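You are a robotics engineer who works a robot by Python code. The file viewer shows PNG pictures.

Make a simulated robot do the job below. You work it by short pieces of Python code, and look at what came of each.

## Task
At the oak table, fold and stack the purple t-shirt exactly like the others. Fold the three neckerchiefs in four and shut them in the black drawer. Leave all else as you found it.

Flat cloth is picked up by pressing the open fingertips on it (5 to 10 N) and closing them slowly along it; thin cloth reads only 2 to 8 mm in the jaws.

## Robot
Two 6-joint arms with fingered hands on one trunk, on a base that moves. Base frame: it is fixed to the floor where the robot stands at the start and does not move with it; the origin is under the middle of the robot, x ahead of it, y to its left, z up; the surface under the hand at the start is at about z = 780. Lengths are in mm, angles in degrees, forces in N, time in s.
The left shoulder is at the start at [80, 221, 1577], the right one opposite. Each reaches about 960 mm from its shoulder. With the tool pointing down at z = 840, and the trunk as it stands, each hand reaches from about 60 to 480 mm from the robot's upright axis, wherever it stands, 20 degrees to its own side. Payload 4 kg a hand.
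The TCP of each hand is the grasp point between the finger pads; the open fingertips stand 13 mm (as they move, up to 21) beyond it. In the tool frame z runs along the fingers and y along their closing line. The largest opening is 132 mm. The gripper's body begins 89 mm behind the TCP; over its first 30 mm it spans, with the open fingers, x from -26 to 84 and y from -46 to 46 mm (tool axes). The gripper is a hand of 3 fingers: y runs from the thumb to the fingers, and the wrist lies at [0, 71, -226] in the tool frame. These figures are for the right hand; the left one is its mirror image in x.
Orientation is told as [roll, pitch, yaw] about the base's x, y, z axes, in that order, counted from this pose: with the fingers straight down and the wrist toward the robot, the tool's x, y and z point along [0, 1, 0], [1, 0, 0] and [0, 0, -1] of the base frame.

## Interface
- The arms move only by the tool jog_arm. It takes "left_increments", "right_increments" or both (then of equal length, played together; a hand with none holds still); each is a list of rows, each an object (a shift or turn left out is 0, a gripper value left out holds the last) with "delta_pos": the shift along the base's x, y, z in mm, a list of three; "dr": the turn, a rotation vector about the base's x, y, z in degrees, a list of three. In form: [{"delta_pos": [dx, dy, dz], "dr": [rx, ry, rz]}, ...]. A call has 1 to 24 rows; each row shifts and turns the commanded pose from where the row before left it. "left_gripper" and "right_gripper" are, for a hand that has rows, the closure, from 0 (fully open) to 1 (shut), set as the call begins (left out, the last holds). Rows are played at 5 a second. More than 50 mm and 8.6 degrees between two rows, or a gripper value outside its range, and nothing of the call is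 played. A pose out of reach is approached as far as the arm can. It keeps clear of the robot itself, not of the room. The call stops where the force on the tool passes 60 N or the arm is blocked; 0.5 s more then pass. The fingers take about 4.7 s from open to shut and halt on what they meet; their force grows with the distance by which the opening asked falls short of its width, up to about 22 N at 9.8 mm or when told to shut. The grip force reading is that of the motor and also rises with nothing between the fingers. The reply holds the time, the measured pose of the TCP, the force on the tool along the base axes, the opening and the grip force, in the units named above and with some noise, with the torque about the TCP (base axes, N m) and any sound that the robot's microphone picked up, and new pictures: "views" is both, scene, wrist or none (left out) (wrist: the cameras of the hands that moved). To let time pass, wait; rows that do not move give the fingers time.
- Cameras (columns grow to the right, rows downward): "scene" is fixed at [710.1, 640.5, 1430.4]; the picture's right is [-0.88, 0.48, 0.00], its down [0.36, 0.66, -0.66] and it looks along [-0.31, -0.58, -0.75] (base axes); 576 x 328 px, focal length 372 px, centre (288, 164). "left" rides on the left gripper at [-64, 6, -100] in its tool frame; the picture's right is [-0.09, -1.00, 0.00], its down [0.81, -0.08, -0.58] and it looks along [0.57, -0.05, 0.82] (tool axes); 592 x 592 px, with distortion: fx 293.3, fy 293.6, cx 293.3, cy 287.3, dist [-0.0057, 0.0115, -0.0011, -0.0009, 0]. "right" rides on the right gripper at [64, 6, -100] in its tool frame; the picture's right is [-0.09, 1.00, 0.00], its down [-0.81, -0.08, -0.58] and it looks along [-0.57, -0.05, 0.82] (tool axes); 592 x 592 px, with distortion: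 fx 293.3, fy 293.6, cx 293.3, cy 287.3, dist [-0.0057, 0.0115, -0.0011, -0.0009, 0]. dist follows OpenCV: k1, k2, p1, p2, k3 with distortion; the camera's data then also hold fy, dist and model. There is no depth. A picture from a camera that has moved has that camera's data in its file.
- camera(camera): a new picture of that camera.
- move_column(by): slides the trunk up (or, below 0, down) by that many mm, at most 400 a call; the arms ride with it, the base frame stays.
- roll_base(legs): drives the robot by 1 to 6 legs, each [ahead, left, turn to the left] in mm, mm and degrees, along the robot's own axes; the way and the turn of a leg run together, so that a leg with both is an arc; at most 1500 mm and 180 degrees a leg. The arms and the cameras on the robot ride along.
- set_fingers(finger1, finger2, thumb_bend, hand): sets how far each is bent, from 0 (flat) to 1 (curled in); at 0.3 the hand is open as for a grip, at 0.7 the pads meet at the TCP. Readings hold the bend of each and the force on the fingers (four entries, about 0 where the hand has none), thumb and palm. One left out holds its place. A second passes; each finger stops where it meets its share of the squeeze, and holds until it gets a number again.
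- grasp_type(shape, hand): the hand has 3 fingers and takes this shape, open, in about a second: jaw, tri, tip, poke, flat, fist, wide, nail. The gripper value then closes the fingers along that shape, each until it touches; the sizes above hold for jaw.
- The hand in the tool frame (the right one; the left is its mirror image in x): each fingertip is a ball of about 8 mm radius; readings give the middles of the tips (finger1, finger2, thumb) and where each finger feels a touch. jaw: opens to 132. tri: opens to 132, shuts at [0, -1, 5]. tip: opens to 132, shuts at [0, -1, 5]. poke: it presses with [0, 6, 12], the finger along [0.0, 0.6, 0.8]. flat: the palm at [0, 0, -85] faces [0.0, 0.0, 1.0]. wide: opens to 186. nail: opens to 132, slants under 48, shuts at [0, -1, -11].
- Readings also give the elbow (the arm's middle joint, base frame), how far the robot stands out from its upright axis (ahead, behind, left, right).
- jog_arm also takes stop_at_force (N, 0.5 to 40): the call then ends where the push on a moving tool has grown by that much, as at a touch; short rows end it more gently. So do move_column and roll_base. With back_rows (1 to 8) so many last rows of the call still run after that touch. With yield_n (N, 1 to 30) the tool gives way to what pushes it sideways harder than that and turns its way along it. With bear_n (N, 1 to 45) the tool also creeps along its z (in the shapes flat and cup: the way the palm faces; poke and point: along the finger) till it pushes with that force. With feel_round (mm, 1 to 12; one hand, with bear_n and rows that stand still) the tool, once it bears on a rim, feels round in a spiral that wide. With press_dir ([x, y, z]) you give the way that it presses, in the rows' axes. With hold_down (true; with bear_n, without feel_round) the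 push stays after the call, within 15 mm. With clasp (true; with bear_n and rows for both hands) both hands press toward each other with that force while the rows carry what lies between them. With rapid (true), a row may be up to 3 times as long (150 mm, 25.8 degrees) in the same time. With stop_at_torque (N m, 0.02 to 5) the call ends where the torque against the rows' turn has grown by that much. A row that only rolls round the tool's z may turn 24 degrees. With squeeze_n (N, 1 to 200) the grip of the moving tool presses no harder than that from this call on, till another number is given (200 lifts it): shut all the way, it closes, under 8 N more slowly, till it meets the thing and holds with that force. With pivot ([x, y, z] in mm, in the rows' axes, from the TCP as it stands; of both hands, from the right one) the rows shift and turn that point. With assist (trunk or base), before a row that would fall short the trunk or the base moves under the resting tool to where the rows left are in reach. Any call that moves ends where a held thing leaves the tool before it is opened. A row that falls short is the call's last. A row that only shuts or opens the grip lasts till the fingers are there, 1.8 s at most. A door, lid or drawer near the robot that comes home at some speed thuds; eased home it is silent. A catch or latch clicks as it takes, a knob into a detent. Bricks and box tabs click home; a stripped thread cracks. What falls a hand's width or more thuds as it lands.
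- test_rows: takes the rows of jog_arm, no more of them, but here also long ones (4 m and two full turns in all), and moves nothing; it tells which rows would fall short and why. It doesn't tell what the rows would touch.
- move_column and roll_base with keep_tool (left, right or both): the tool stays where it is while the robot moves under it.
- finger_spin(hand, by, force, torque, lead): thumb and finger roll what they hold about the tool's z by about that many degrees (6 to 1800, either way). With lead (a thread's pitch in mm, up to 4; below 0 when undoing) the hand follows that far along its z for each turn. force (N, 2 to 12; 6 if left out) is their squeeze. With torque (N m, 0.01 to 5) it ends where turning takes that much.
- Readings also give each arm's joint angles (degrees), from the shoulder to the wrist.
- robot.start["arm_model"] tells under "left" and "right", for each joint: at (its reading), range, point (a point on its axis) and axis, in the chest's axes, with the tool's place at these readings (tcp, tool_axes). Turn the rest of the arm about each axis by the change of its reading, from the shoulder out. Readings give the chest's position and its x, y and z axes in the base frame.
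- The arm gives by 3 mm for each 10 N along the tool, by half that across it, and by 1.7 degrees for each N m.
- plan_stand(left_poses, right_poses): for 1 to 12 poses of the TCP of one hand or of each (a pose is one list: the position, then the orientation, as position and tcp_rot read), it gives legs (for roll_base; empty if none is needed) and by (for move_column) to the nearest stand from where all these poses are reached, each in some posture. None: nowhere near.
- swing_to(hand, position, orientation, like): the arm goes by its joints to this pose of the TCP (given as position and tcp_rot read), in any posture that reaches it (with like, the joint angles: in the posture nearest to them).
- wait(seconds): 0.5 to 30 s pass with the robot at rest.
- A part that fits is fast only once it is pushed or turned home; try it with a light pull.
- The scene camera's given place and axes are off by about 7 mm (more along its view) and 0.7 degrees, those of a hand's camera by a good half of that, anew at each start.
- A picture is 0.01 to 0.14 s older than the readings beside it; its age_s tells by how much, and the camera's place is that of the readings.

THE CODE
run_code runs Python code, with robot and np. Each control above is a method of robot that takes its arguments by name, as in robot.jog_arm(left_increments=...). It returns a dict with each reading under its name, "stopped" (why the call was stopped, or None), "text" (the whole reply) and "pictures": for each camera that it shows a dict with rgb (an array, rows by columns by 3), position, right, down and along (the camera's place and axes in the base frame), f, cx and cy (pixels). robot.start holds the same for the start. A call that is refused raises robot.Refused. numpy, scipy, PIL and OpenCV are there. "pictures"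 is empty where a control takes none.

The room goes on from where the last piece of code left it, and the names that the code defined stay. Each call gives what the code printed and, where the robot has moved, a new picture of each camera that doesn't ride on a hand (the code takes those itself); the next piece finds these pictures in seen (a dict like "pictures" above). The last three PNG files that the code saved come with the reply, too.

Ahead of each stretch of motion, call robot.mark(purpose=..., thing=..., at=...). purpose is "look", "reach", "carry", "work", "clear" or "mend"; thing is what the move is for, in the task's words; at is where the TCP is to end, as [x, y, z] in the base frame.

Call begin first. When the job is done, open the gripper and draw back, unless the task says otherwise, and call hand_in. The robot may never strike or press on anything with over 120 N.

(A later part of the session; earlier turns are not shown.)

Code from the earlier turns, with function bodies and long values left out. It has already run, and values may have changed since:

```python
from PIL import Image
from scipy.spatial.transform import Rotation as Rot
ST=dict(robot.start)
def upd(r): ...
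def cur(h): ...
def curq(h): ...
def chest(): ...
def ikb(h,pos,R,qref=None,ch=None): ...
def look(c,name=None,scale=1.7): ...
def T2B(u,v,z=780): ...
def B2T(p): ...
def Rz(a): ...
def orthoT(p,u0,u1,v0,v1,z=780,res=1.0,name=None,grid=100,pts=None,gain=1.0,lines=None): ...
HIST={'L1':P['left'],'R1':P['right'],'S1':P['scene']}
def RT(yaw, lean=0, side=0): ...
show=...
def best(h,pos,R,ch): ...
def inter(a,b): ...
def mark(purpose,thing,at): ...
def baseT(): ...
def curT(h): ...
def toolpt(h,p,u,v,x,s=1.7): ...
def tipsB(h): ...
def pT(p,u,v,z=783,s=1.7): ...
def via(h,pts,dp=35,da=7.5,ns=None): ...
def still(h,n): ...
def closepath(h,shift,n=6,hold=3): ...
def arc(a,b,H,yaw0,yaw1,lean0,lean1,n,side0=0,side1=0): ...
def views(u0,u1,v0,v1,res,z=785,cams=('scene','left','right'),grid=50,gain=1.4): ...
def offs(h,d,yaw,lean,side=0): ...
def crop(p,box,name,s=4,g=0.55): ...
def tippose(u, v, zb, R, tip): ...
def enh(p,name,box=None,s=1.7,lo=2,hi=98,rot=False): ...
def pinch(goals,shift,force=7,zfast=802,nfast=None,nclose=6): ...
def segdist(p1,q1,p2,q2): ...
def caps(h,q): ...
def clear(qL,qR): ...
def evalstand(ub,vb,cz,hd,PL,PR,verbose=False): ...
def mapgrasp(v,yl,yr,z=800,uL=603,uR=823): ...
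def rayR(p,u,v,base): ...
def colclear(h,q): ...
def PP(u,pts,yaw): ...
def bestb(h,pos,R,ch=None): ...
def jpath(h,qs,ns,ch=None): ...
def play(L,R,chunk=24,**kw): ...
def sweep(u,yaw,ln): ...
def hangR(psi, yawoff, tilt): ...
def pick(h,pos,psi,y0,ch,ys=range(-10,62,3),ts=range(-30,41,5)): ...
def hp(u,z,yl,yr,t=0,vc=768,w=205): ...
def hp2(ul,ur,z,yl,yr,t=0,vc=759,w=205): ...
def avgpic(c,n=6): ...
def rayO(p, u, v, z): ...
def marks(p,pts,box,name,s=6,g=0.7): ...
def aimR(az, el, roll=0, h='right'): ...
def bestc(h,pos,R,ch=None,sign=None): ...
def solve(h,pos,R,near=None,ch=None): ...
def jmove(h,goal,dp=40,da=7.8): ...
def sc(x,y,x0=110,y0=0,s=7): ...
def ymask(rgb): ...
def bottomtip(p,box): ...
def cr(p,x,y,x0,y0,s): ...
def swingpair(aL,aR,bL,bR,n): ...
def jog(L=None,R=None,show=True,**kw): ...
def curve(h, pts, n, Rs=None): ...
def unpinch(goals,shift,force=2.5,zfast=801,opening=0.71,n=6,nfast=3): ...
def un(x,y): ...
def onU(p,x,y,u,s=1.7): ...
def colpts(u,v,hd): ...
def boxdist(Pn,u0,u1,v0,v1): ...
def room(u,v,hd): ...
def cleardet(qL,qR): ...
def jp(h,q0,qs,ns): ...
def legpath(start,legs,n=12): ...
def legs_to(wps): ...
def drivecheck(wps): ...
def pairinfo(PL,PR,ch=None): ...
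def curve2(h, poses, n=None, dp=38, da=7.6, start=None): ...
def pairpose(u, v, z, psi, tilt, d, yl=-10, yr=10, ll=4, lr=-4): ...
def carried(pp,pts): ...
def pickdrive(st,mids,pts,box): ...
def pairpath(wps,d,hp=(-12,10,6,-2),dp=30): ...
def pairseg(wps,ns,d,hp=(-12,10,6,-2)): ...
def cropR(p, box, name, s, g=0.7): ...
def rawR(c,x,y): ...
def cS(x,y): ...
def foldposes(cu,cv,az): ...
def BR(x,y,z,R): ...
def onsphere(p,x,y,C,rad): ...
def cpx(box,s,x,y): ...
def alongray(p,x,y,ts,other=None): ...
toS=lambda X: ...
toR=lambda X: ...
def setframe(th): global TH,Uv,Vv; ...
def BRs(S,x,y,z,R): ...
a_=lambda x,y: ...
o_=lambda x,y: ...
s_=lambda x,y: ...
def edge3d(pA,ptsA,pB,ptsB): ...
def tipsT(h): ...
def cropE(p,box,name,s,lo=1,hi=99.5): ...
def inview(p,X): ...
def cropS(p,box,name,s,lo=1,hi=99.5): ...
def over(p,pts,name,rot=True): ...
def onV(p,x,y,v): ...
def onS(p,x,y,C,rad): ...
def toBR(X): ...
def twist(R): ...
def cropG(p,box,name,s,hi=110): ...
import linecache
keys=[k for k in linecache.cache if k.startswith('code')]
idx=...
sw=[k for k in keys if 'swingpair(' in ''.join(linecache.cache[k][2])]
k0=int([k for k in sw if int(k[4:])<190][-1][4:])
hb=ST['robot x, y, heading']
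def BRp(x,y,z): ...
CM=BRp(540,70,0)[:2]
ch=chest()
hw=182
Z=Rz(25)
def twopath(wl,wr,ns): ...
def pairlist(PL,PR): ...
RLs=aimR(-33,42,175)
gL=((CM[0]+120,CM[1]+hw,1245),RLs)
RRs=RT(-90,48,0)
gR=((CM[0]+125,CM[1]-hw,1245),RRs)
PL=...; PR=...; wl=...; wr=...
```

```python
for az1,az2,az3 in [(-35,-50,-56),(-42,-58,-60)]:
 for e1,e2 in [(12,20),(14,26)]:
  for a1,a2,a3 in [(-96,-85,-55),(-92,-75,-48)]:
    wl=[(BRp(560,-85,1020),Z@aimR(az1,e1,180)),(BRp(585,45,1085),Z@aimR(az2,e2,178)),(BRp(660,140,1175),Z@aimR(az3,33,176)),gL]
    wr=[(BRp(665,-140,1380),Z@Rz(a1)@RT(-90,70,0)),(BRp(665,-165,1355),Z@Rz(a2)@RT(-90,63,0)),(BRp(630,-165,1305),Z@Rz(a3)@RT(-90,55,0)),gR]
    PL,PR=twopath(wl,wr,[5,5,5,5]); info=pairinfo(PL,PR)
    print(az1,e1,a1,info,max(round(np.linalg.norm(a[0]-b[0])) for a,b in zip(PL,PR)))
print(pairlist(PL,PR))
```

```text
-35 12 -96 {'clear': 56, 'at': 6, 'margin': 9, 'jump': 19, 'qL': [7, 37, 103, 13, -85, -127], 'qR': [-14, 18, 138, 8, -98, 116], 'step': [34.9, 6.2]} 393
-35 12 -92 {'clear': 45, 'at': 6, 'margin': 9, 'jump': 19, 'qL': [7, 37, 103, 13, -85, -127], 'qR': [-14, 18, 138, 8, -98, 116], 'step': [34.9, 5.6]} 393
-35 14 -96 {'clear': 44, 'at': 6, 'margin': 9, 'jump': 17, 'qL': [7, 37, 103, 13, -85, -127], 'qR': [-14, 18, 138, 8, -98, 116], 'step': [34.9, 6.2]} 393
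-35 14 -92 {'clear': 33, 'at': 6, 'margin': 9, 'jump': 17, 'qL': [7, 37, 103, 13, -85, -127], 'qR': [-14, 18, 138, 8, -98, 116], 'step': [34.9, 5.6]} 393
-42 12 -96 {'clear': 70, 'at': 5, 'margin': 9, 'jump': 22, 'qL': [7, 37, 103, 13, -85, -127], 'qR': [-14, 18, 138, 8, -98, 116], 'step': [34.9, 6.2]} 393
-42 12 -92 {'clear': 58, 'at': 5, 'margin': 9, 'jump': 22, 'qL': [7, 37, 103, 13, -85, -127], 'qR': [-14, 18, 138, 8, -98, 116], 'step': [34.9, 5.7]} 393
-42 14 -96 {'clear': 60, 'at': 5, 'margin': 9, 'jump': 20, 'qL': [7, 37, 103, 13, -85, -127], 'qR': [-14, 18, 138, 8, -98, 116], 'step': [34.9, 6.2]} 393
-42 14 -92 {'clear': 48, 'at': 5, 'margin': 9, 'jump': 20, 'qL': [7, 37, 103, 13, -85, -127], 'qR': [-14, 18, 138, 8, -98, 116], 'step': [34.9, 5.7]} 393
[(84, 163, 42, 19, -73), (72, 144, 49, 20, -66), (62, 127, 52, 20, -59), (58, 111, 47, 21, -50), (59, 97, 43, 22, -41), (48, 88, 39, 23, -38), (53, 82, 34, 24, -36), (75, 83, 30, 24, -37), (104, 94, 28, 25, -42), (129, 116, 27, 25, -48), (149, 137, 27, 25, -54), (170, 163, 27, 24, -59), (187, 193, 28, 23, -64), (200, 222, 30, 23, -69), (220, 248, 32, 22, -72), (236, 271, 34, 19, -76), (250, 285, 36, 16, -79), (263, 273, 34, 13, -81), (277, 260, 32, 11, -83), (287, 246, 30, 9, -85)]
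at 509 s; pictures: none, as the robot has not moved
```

```python
wl=[(BRp(555,-88,1022),Z@aimR(-37,13,180)),(BRp(582,45,1085),Z@aimR(-52,24,178)),(BRp(660,140,1175),Z@aimR(-56,33,176)),gL]
wr=[(BRp(665,-140,1378),Z@Rz(-96)@RT(-90,70,0)),(BRp(665,-165,1355),Z@Rz(-85)@RT(-90,63,0)),(BRp(630,-165,1305),Z@Rz(-55)@RT(-90,55,0)),gR]
PL,PR=twopath(wl,wr,[5,5,5,5]); info=pairinfo(PL,PR); print(info); assert info['margin']>3 and info['clear']>20
mark('work','teal neckerchief',PL[-1][0])
r=jog(PL,PR)
for c in ('left','right','scene'): show(look(c),c[0]+'.png',rot=(c=='left'))
```

```text
{'clear': 49, 'at': 6, 'margin': 9, 'jump': 19, 'qL': [7, 37, 103, 13, -85, -127], 'qR': [-14, 18, 138, 8, -98, 116], 'step': [35.9, 6.2]}
t=513.7 stopped=None base=[179.9, 37.0, -6.1] chest_z=1440.9
 left: p=[921.1, 143.2, 1244.5] rot=[48.1, -3.7, -150.9] F=[0.1, 0.6, -0.1] w=0.0 gf=22.1 q=[7.3, 36.3, 0.0, 104.3, 12.7, -85.0, -126.7]
 right: p=[736.7, -170.5, 1245.1] rot=[48.2, 0.0, -121.4] F=[-2.7, 2.7, 0.7] w=0.0 gf=22.0 q=[-14.3, 18.0, 0.0, 139.3, 7.6, -98.0, 116.4]
at 515 s; pictures: scene, l.png, r.png, s.png
```

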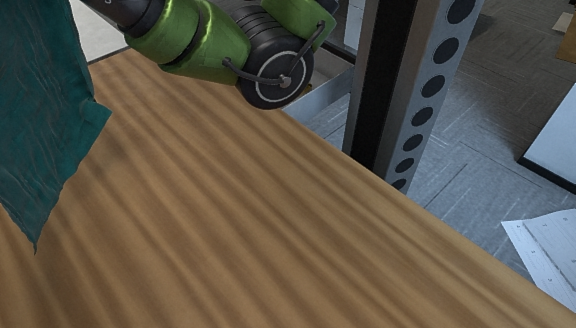

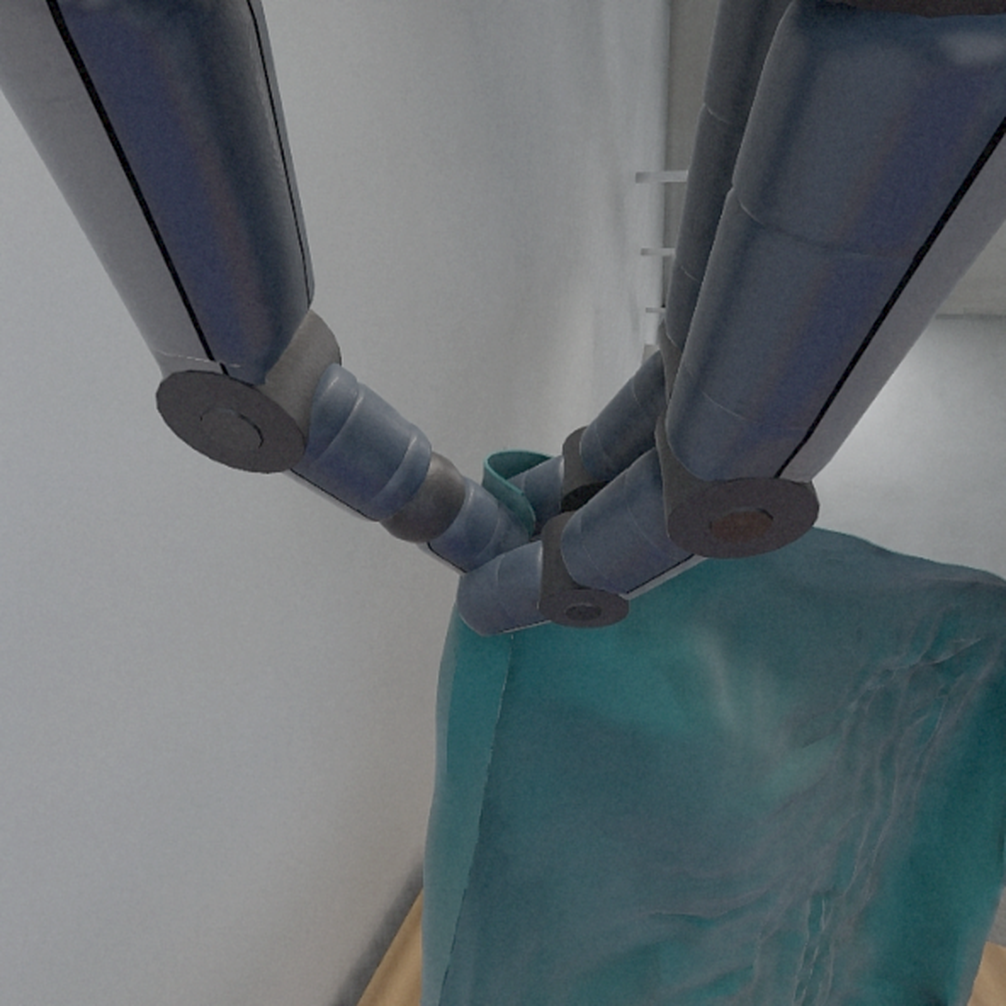

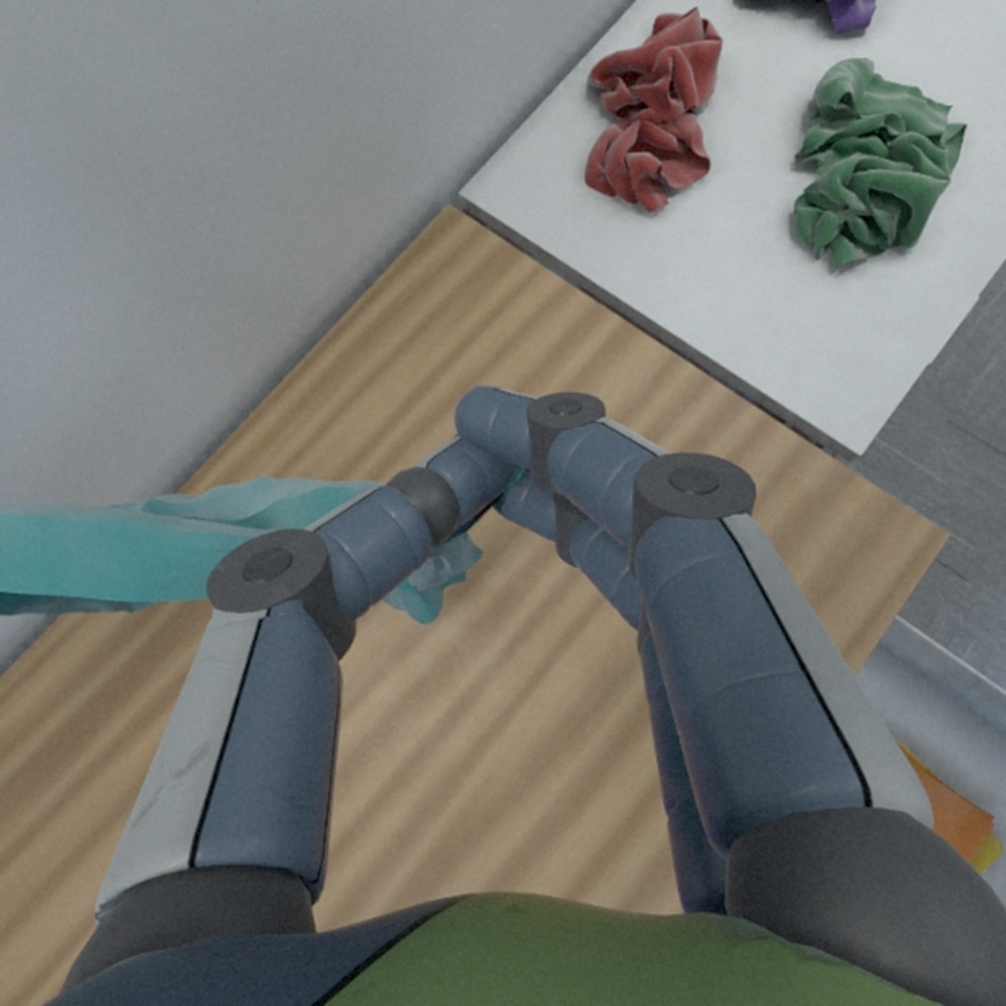

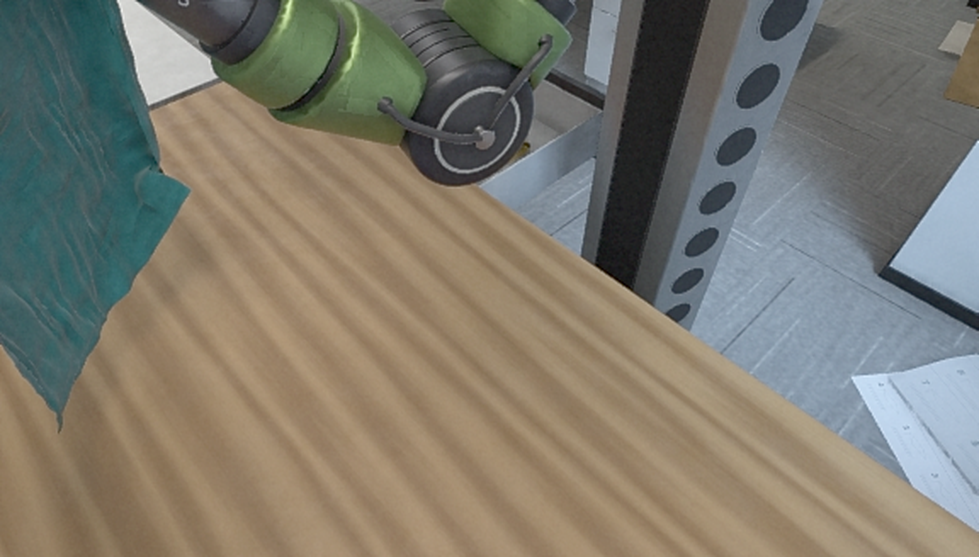

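```python
La=avgpic('left',8); Ra=avgpic('right',8); Sa=avgpic('scene',8)
cropG(La,(380,400,1006,1006),'l.png',3,140); crop(Ra,(0,240,340,400),'r.png',4,0.7); cropS(Sa,(0,0,160,270),'s.png',4)
print(curT('left'),curT('right'),r['left_ft_force'],r['right_ft_force'])
for nm,q in [('LLcorner',(60,432)),('LR',(190,190)),('LRb',(160,168))]:
    print(nm,[pT(Sa,*q,z).tolist() for z in (820,840,860,880)])
```

```text
[ 714.7  598.4 1244.5] [ 718.9  234.5 1245.1] [0.1, 0.6, -0.1] [-2.7, 2.7, 0.7]
LLcorner [[746.0, 616.7, 820.0], [730.6, 626.5, 840.0], [715.3, 636.3, 860.0], [699.9, 646.1, 880.0]]
LR [[746.8, 228.2, 820.0], [731.4, 250.7, 840.0], [716.1, 273.2, 860.0], [700.7, 295.7, 880.0]]
LRb [[810.2, 180.4, 820.0], [792.8, 204.5, 840.0], [775.3, 228.5, 860.0], [757.8, 252.6, 880.0]]
at 515 s; pictures: l.png, r.png, s.png
```

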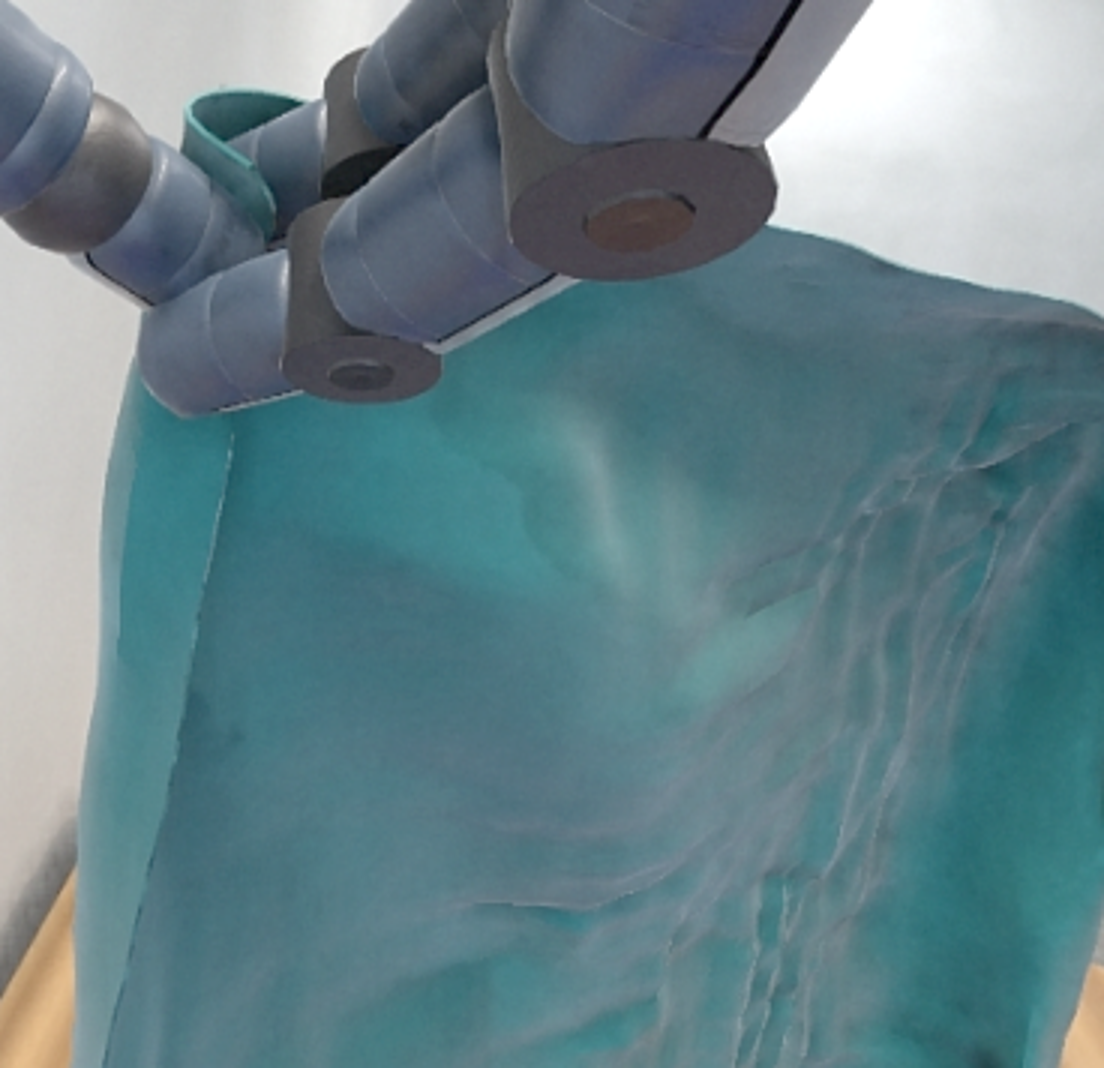

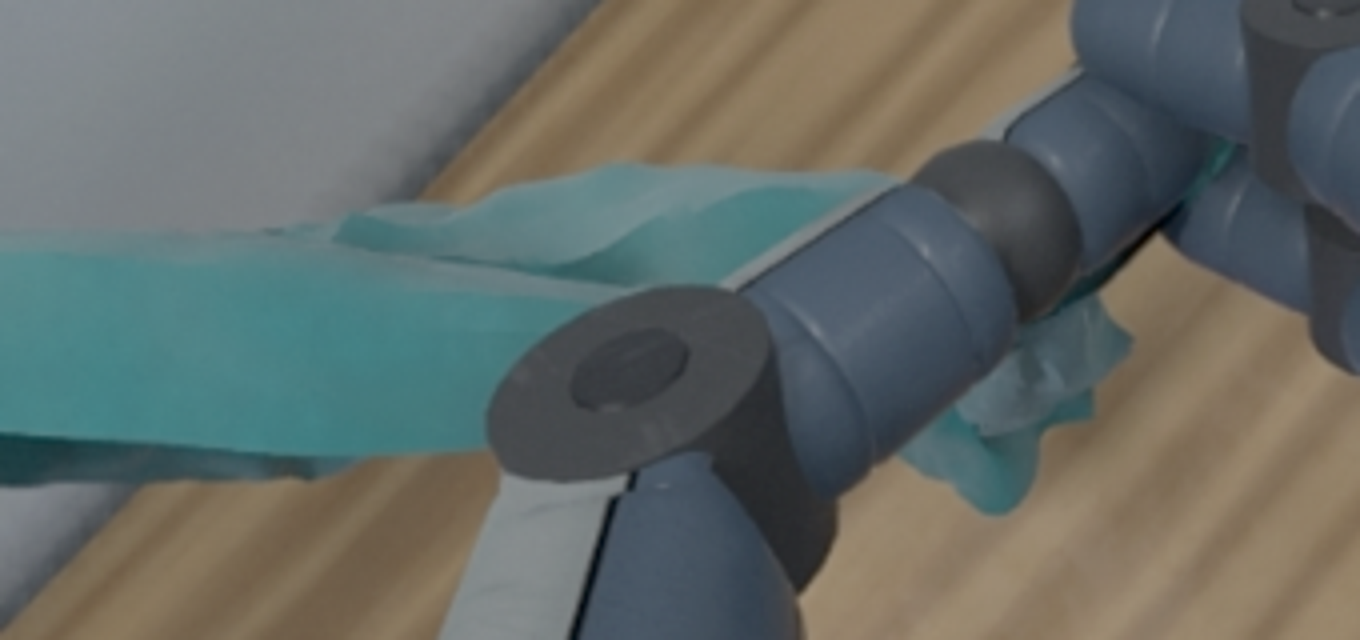

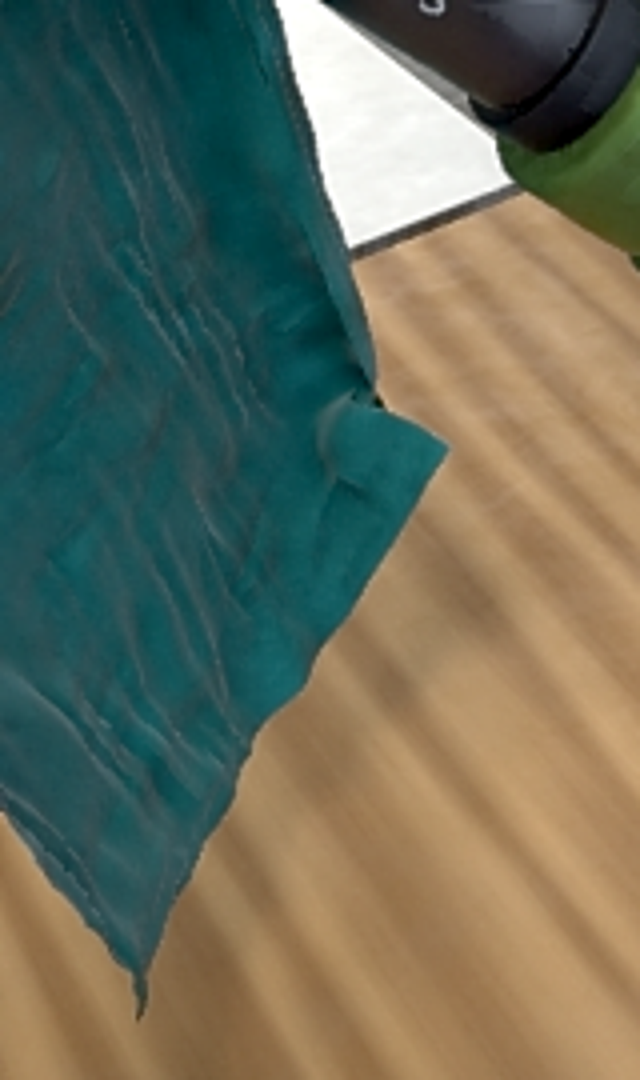

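```python
r=upd(robot.wait(seconds=8))
La=avgpic('left',6); Ra=avgpic('right',6); Sa=avgpic('scene',6)
show(La,'l.png'); crop(Ra,(0,240,340,400),'r.png',4,0.7); cropS(Sa,(0,0,160,270),'s.png',4)
for q in [(830,528),(900,553),(1000,578),(510,640),(470,870),(450,1000),(445,660),(425,880)]:
    print(q,onU(La,*un(*q),717))
```

```text
(830, 528) [ 717.   467.6 1252.7]
(900, 553) [ 717.   417.8 1245.2]
(1000, 578) [ 717.   324.  1235.8]
(510, 640) [ 717.   591.3 1217. ]
(470, 870) [ 717.   593.7 1152.7]
(450, 1000) [ 717.   594.4 1113.8]
(445, 660) [ 717.   608.2 1212.8]
(425, 880) [ 717.   606.3 1153.5]
at 523 s; pictures: scene, l.png, r.png, s.png
```

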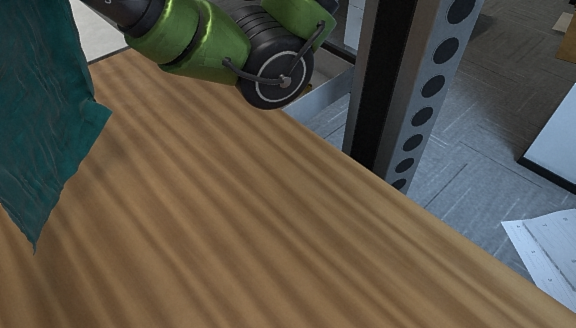

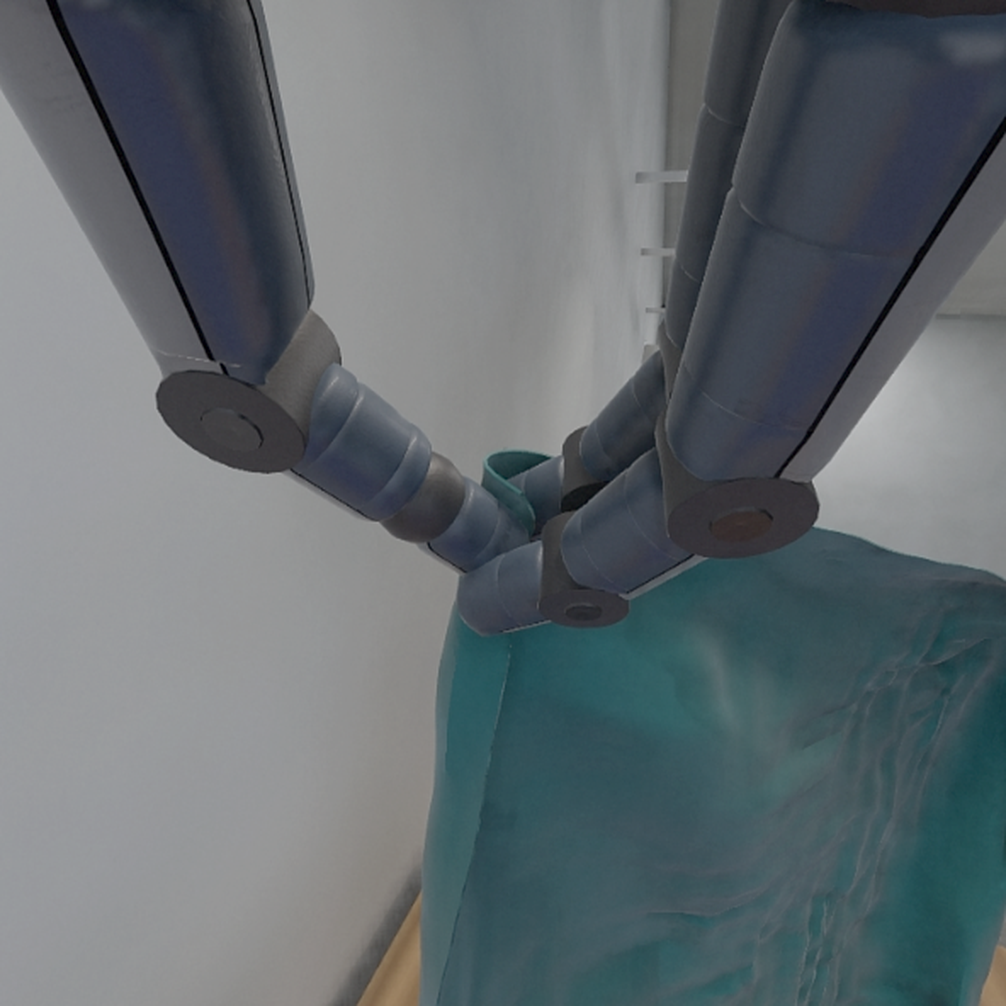

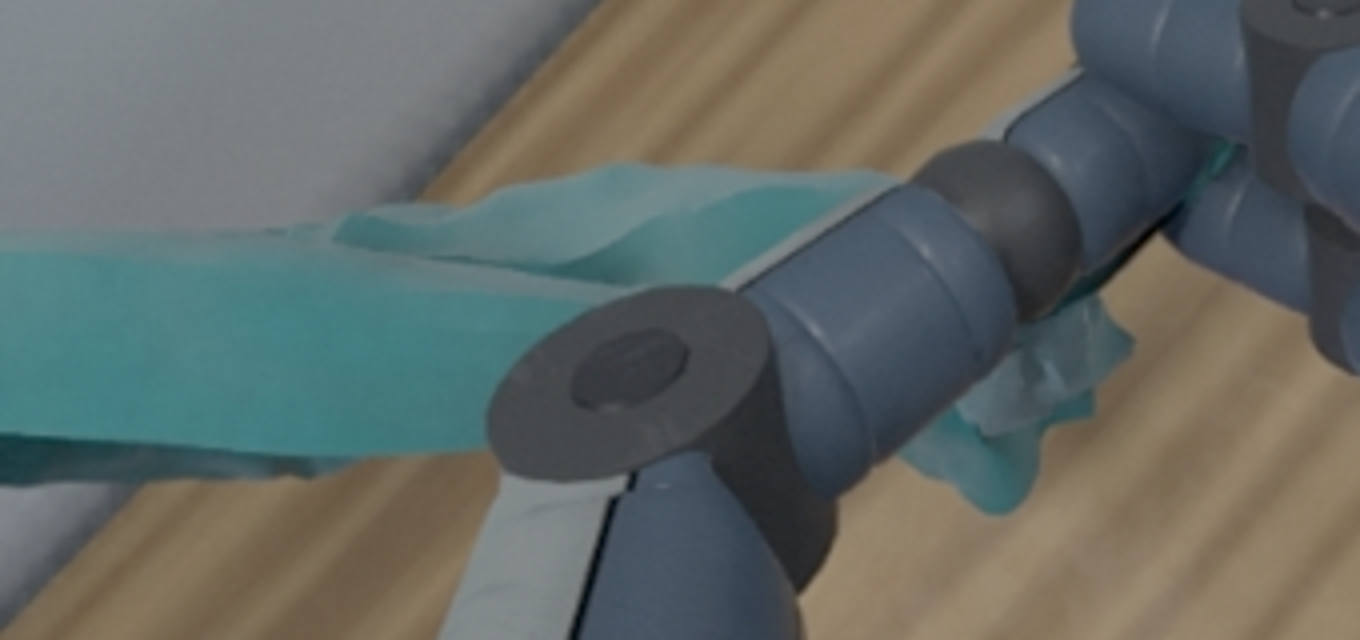

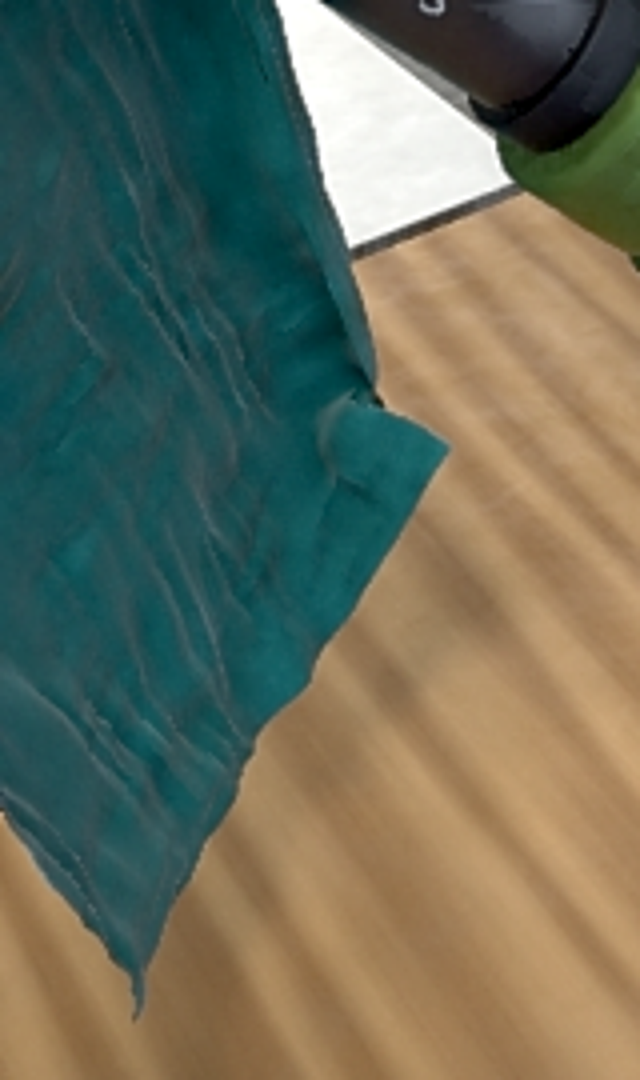

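```python
hw=185; vL,vR=CM[1]+hw,CM[1]-hw; c0=CM[0]
RLt=aimR(-31,55,178); RRt=RT(-90,28,0)
PL=via('left',[(T2B(c0+117,vL,1200),RLs),(T2B(c0+87,vL,1166),RLs),(T2B(c0-125,vL,948),RLt)],ns=[2,2,11])
PR=via('right',[(T2B(c0+119,vR,1203),RRs),(T2B(c0+89,vR,1169),RRs),(T2B(c0-120,vR,952),RRt)],ns=[2,2,11])
info=pairinfo(PL,PR); print(info); assert info['margin']>3 and info['clear']>20
mark('work','teal neckerchief',PR[-1][0])
r=jog(PL,PR)
views(380,830,150,710,0.56,z=782,cams=('scene','left','right'))
```

```text
{'clear': 63, 'at': 8, 'margin': 6, 'jump': 4, 'qL': [24, -8, 116, 20, -62, -157], 'qR': [-46, -25, 133, -9, -61, 152], 'step': [27.6, 1.8]}
t=527.8 stopped=None base=[179.9, 37.0, -6.1] chest_z=1440.9
 left: p=[713.3, 273.2, 949.2] rot=[34.7, -1.1, -150.6] F=[-0.3, 0.5, -0.4] w=0.0 gf=21.9 q=[24.5, -7.7, 0.0, 116.2, 20.3, -62.3, -157.5]
 right: p=[526.3, -46.4, 952.6] rot=[27.8, 0.2, -120.8] F=[-2.6, 1.6, -0.3] w=0.0 gf=22.4 q=[-46.0, -25.4, 0.0, 132.8, -8.1, -60.5, 151.3]
at 528 s; pictures: scene, o_scene.png, o_left.png, o_right.png
```

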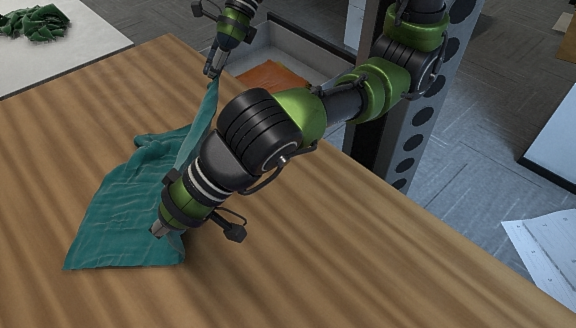

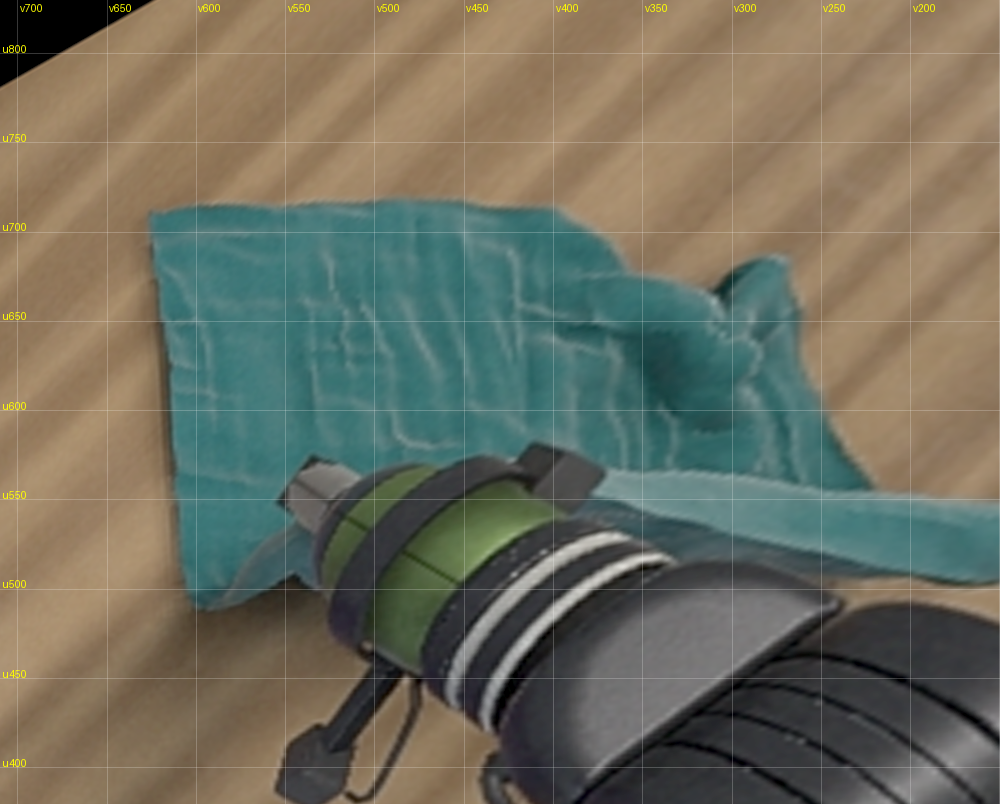

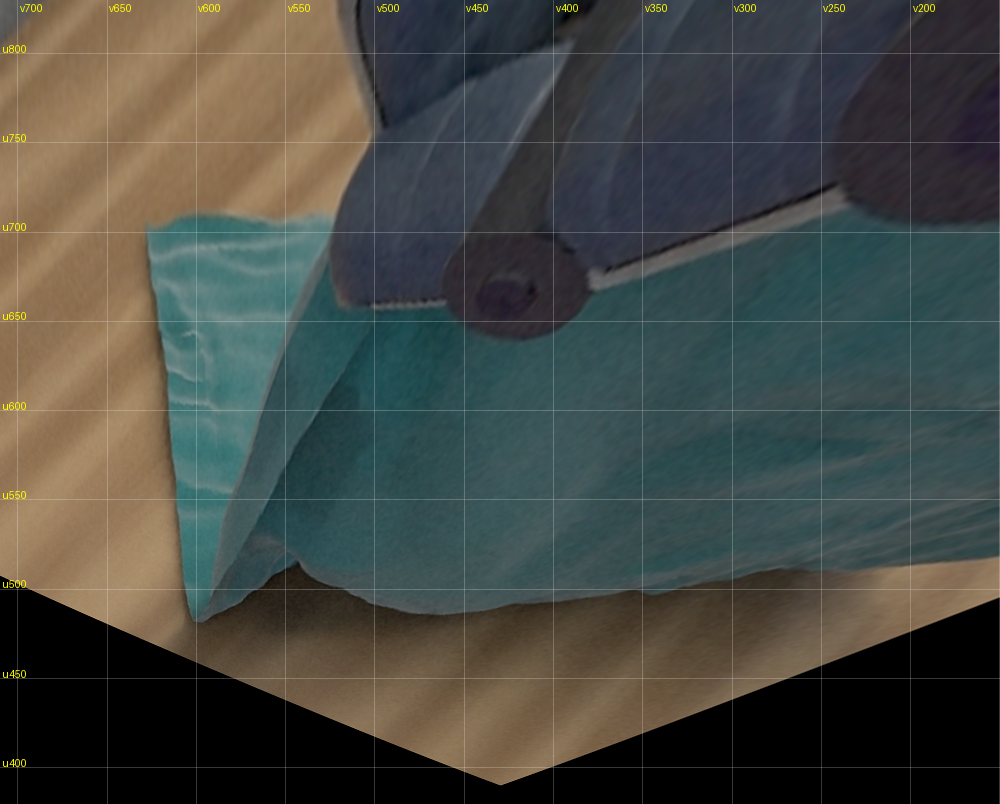

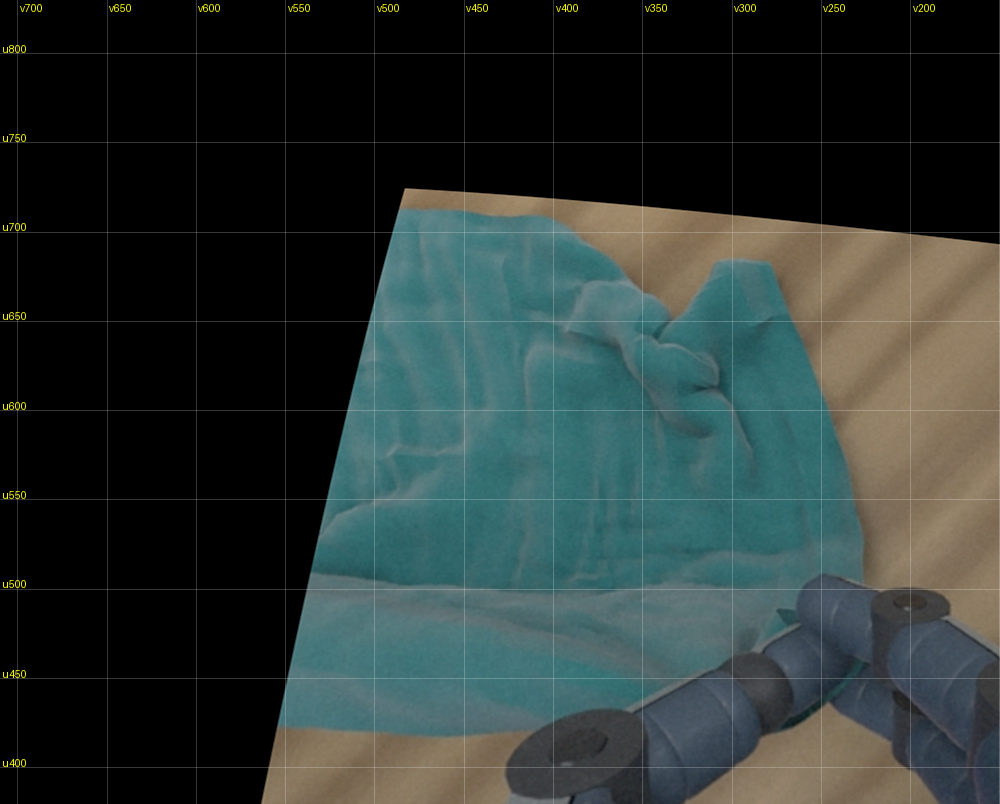

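```python
Ra=avgpic('right',16); Sa=avgpic('scene',16); HIST['tRd']=Ra
show(Ra,'r.png',rot=False)
im=orthoT(Ra,560,730,220,440,z=785,res=0.22); a=im.astype(float); l,h=np.percentile(a[a.sum(2)>0],[1,99.5]); Image.fromarray((255*((a-l)/(h-l)).clip(0,1)).astype(np.uint8)).save('o.png')
cropS(Sa,(100,110,210,190),'s.png',9)
```

```text
at 528 s; pictures: r.png, o.png, s.png
```

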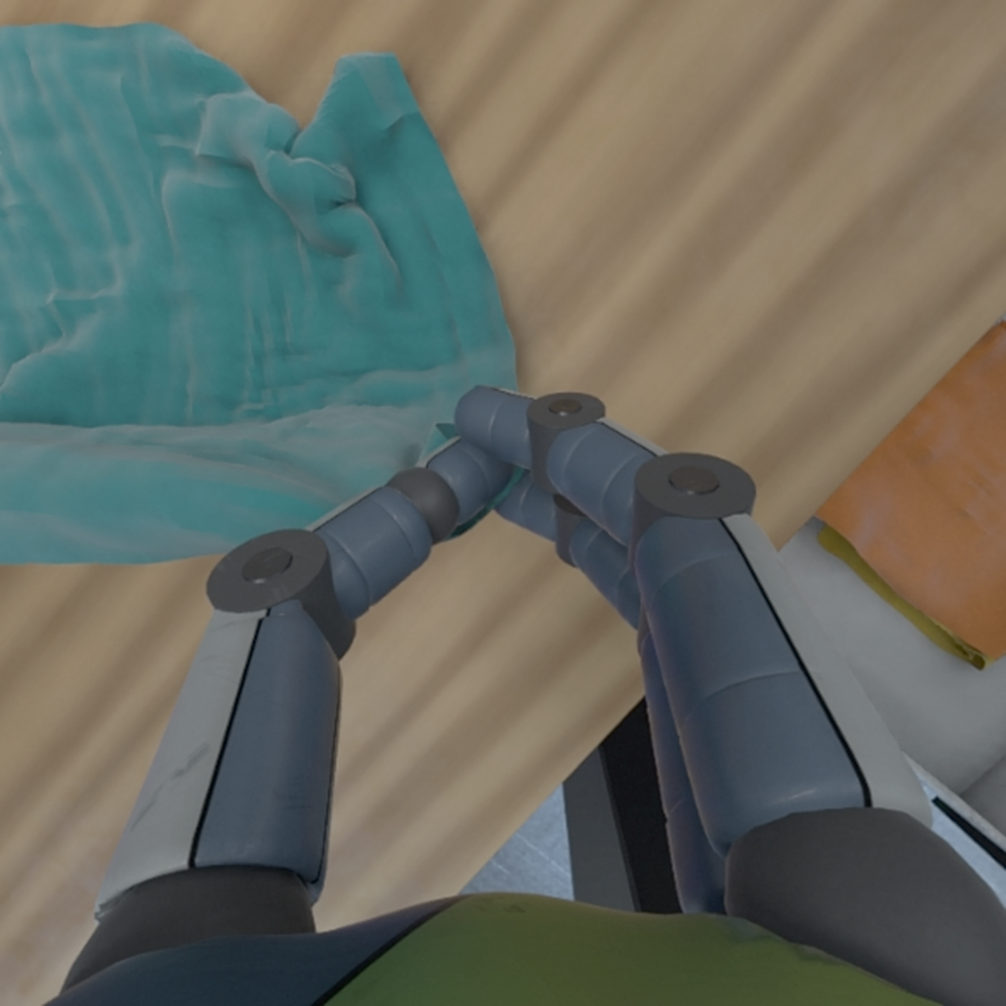

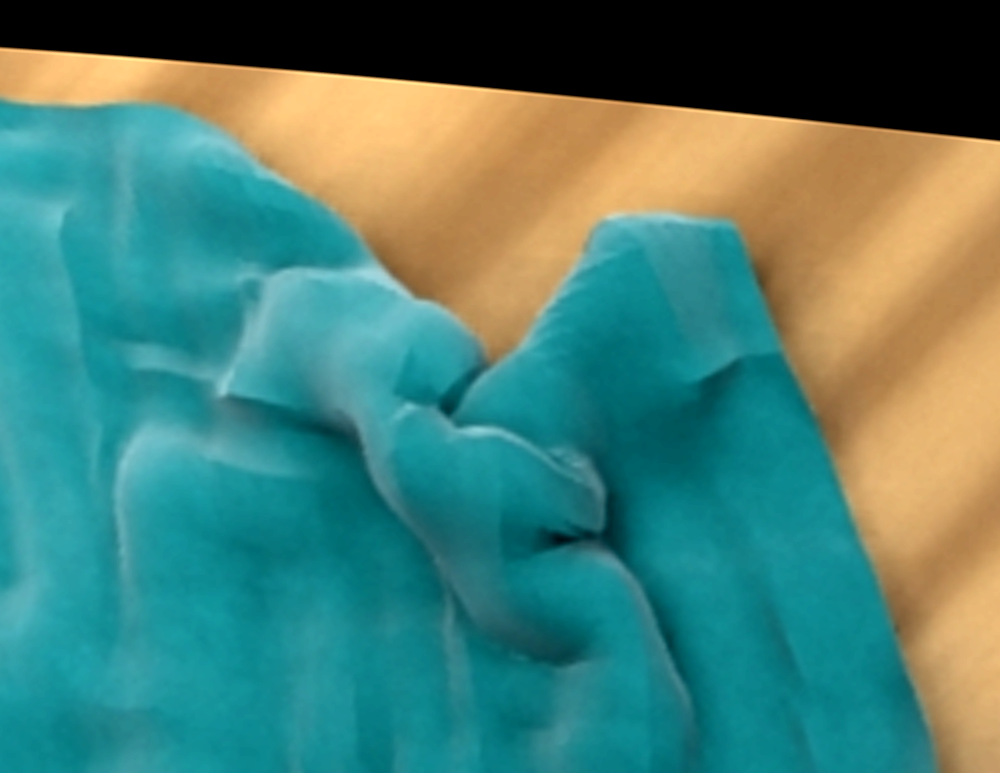

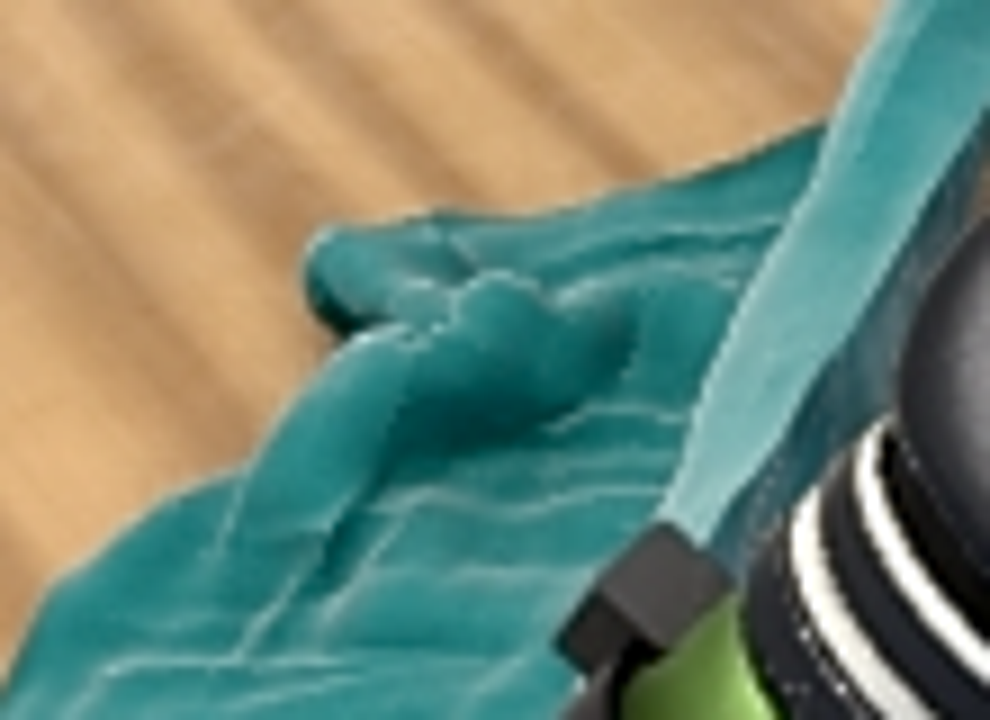

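```python
RLs2=aimR(-28,42,175)
PL=via('left',[(T2B(c0+87,vL,1166),RLs),(T2B(c0+215,vL,1240),RLs2)],ns=[9,5])
PR=via('right',[(T2B(c0+89,vR,1169),RRs),(T2B(c0+217,vR,1243),RRs)],ns=[9,5])
info=pairinfo(PL,PR); print(info); assert info['margin']>3 and info['clear']>20
uT=lambda X:np.round(Rz(-16)@X); print(uT(PL[-1][0]),uT(PL[-1][0]+PL[-1][1]@np.array([0,-60,-50])),uT(PR[-1][0]))
mark('mend','teal neckerchief',PR[-1][0])
r=jog(PL+[PL[-1]]*2,PR+[PR[-1]]*2)
La=avgpic('left',6); Ra=avgpic('right',6); Sa=avgpic('scene',6)
show(La,'l.png'); crop(Ra,(0,240,340,440),'r.png',3,0.7); cropS(Sa,(0,0,160,270),'s.png',4)
```

```text
{'clear': 61, 'at': 4, 'margin': 7, 'jump': 6, 'qL': [1, 45, 84, 3, -74, -120], 'qR': [-5, 25, 124, 16, -92, 111], 'step': [33.7, 2.2]}
[ 992. -184. 1240.] [1039. -129. 1270.] [ 722. -437. 1243.]
t=532.1 stopped=None base=[179.9, 37.0, -6.1] chest_z=1440.9
 left: p=[1003.7, 96.6, 1240.0] rot=[48.4, -3.8, -146.1] F=[-0.5, 0.6, 0.8] w=0.0 gf=21.9 q=[1.4, 44.6, 0.0, 86.4, 4.0, -74.3, -120.4]
 right: p=[814.9, -221.3, 1242.7] rot=[48.2, -0.5, -121.2] F=[-3.1, 3.4, 0.3] w=0.0 gf=21.7 q=[-5.5, 24.9, 0.0, 125.5, 15.0, -92.4, 110.9]
at 535 s; pictures: scene, l.png, r.png, s.png
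```

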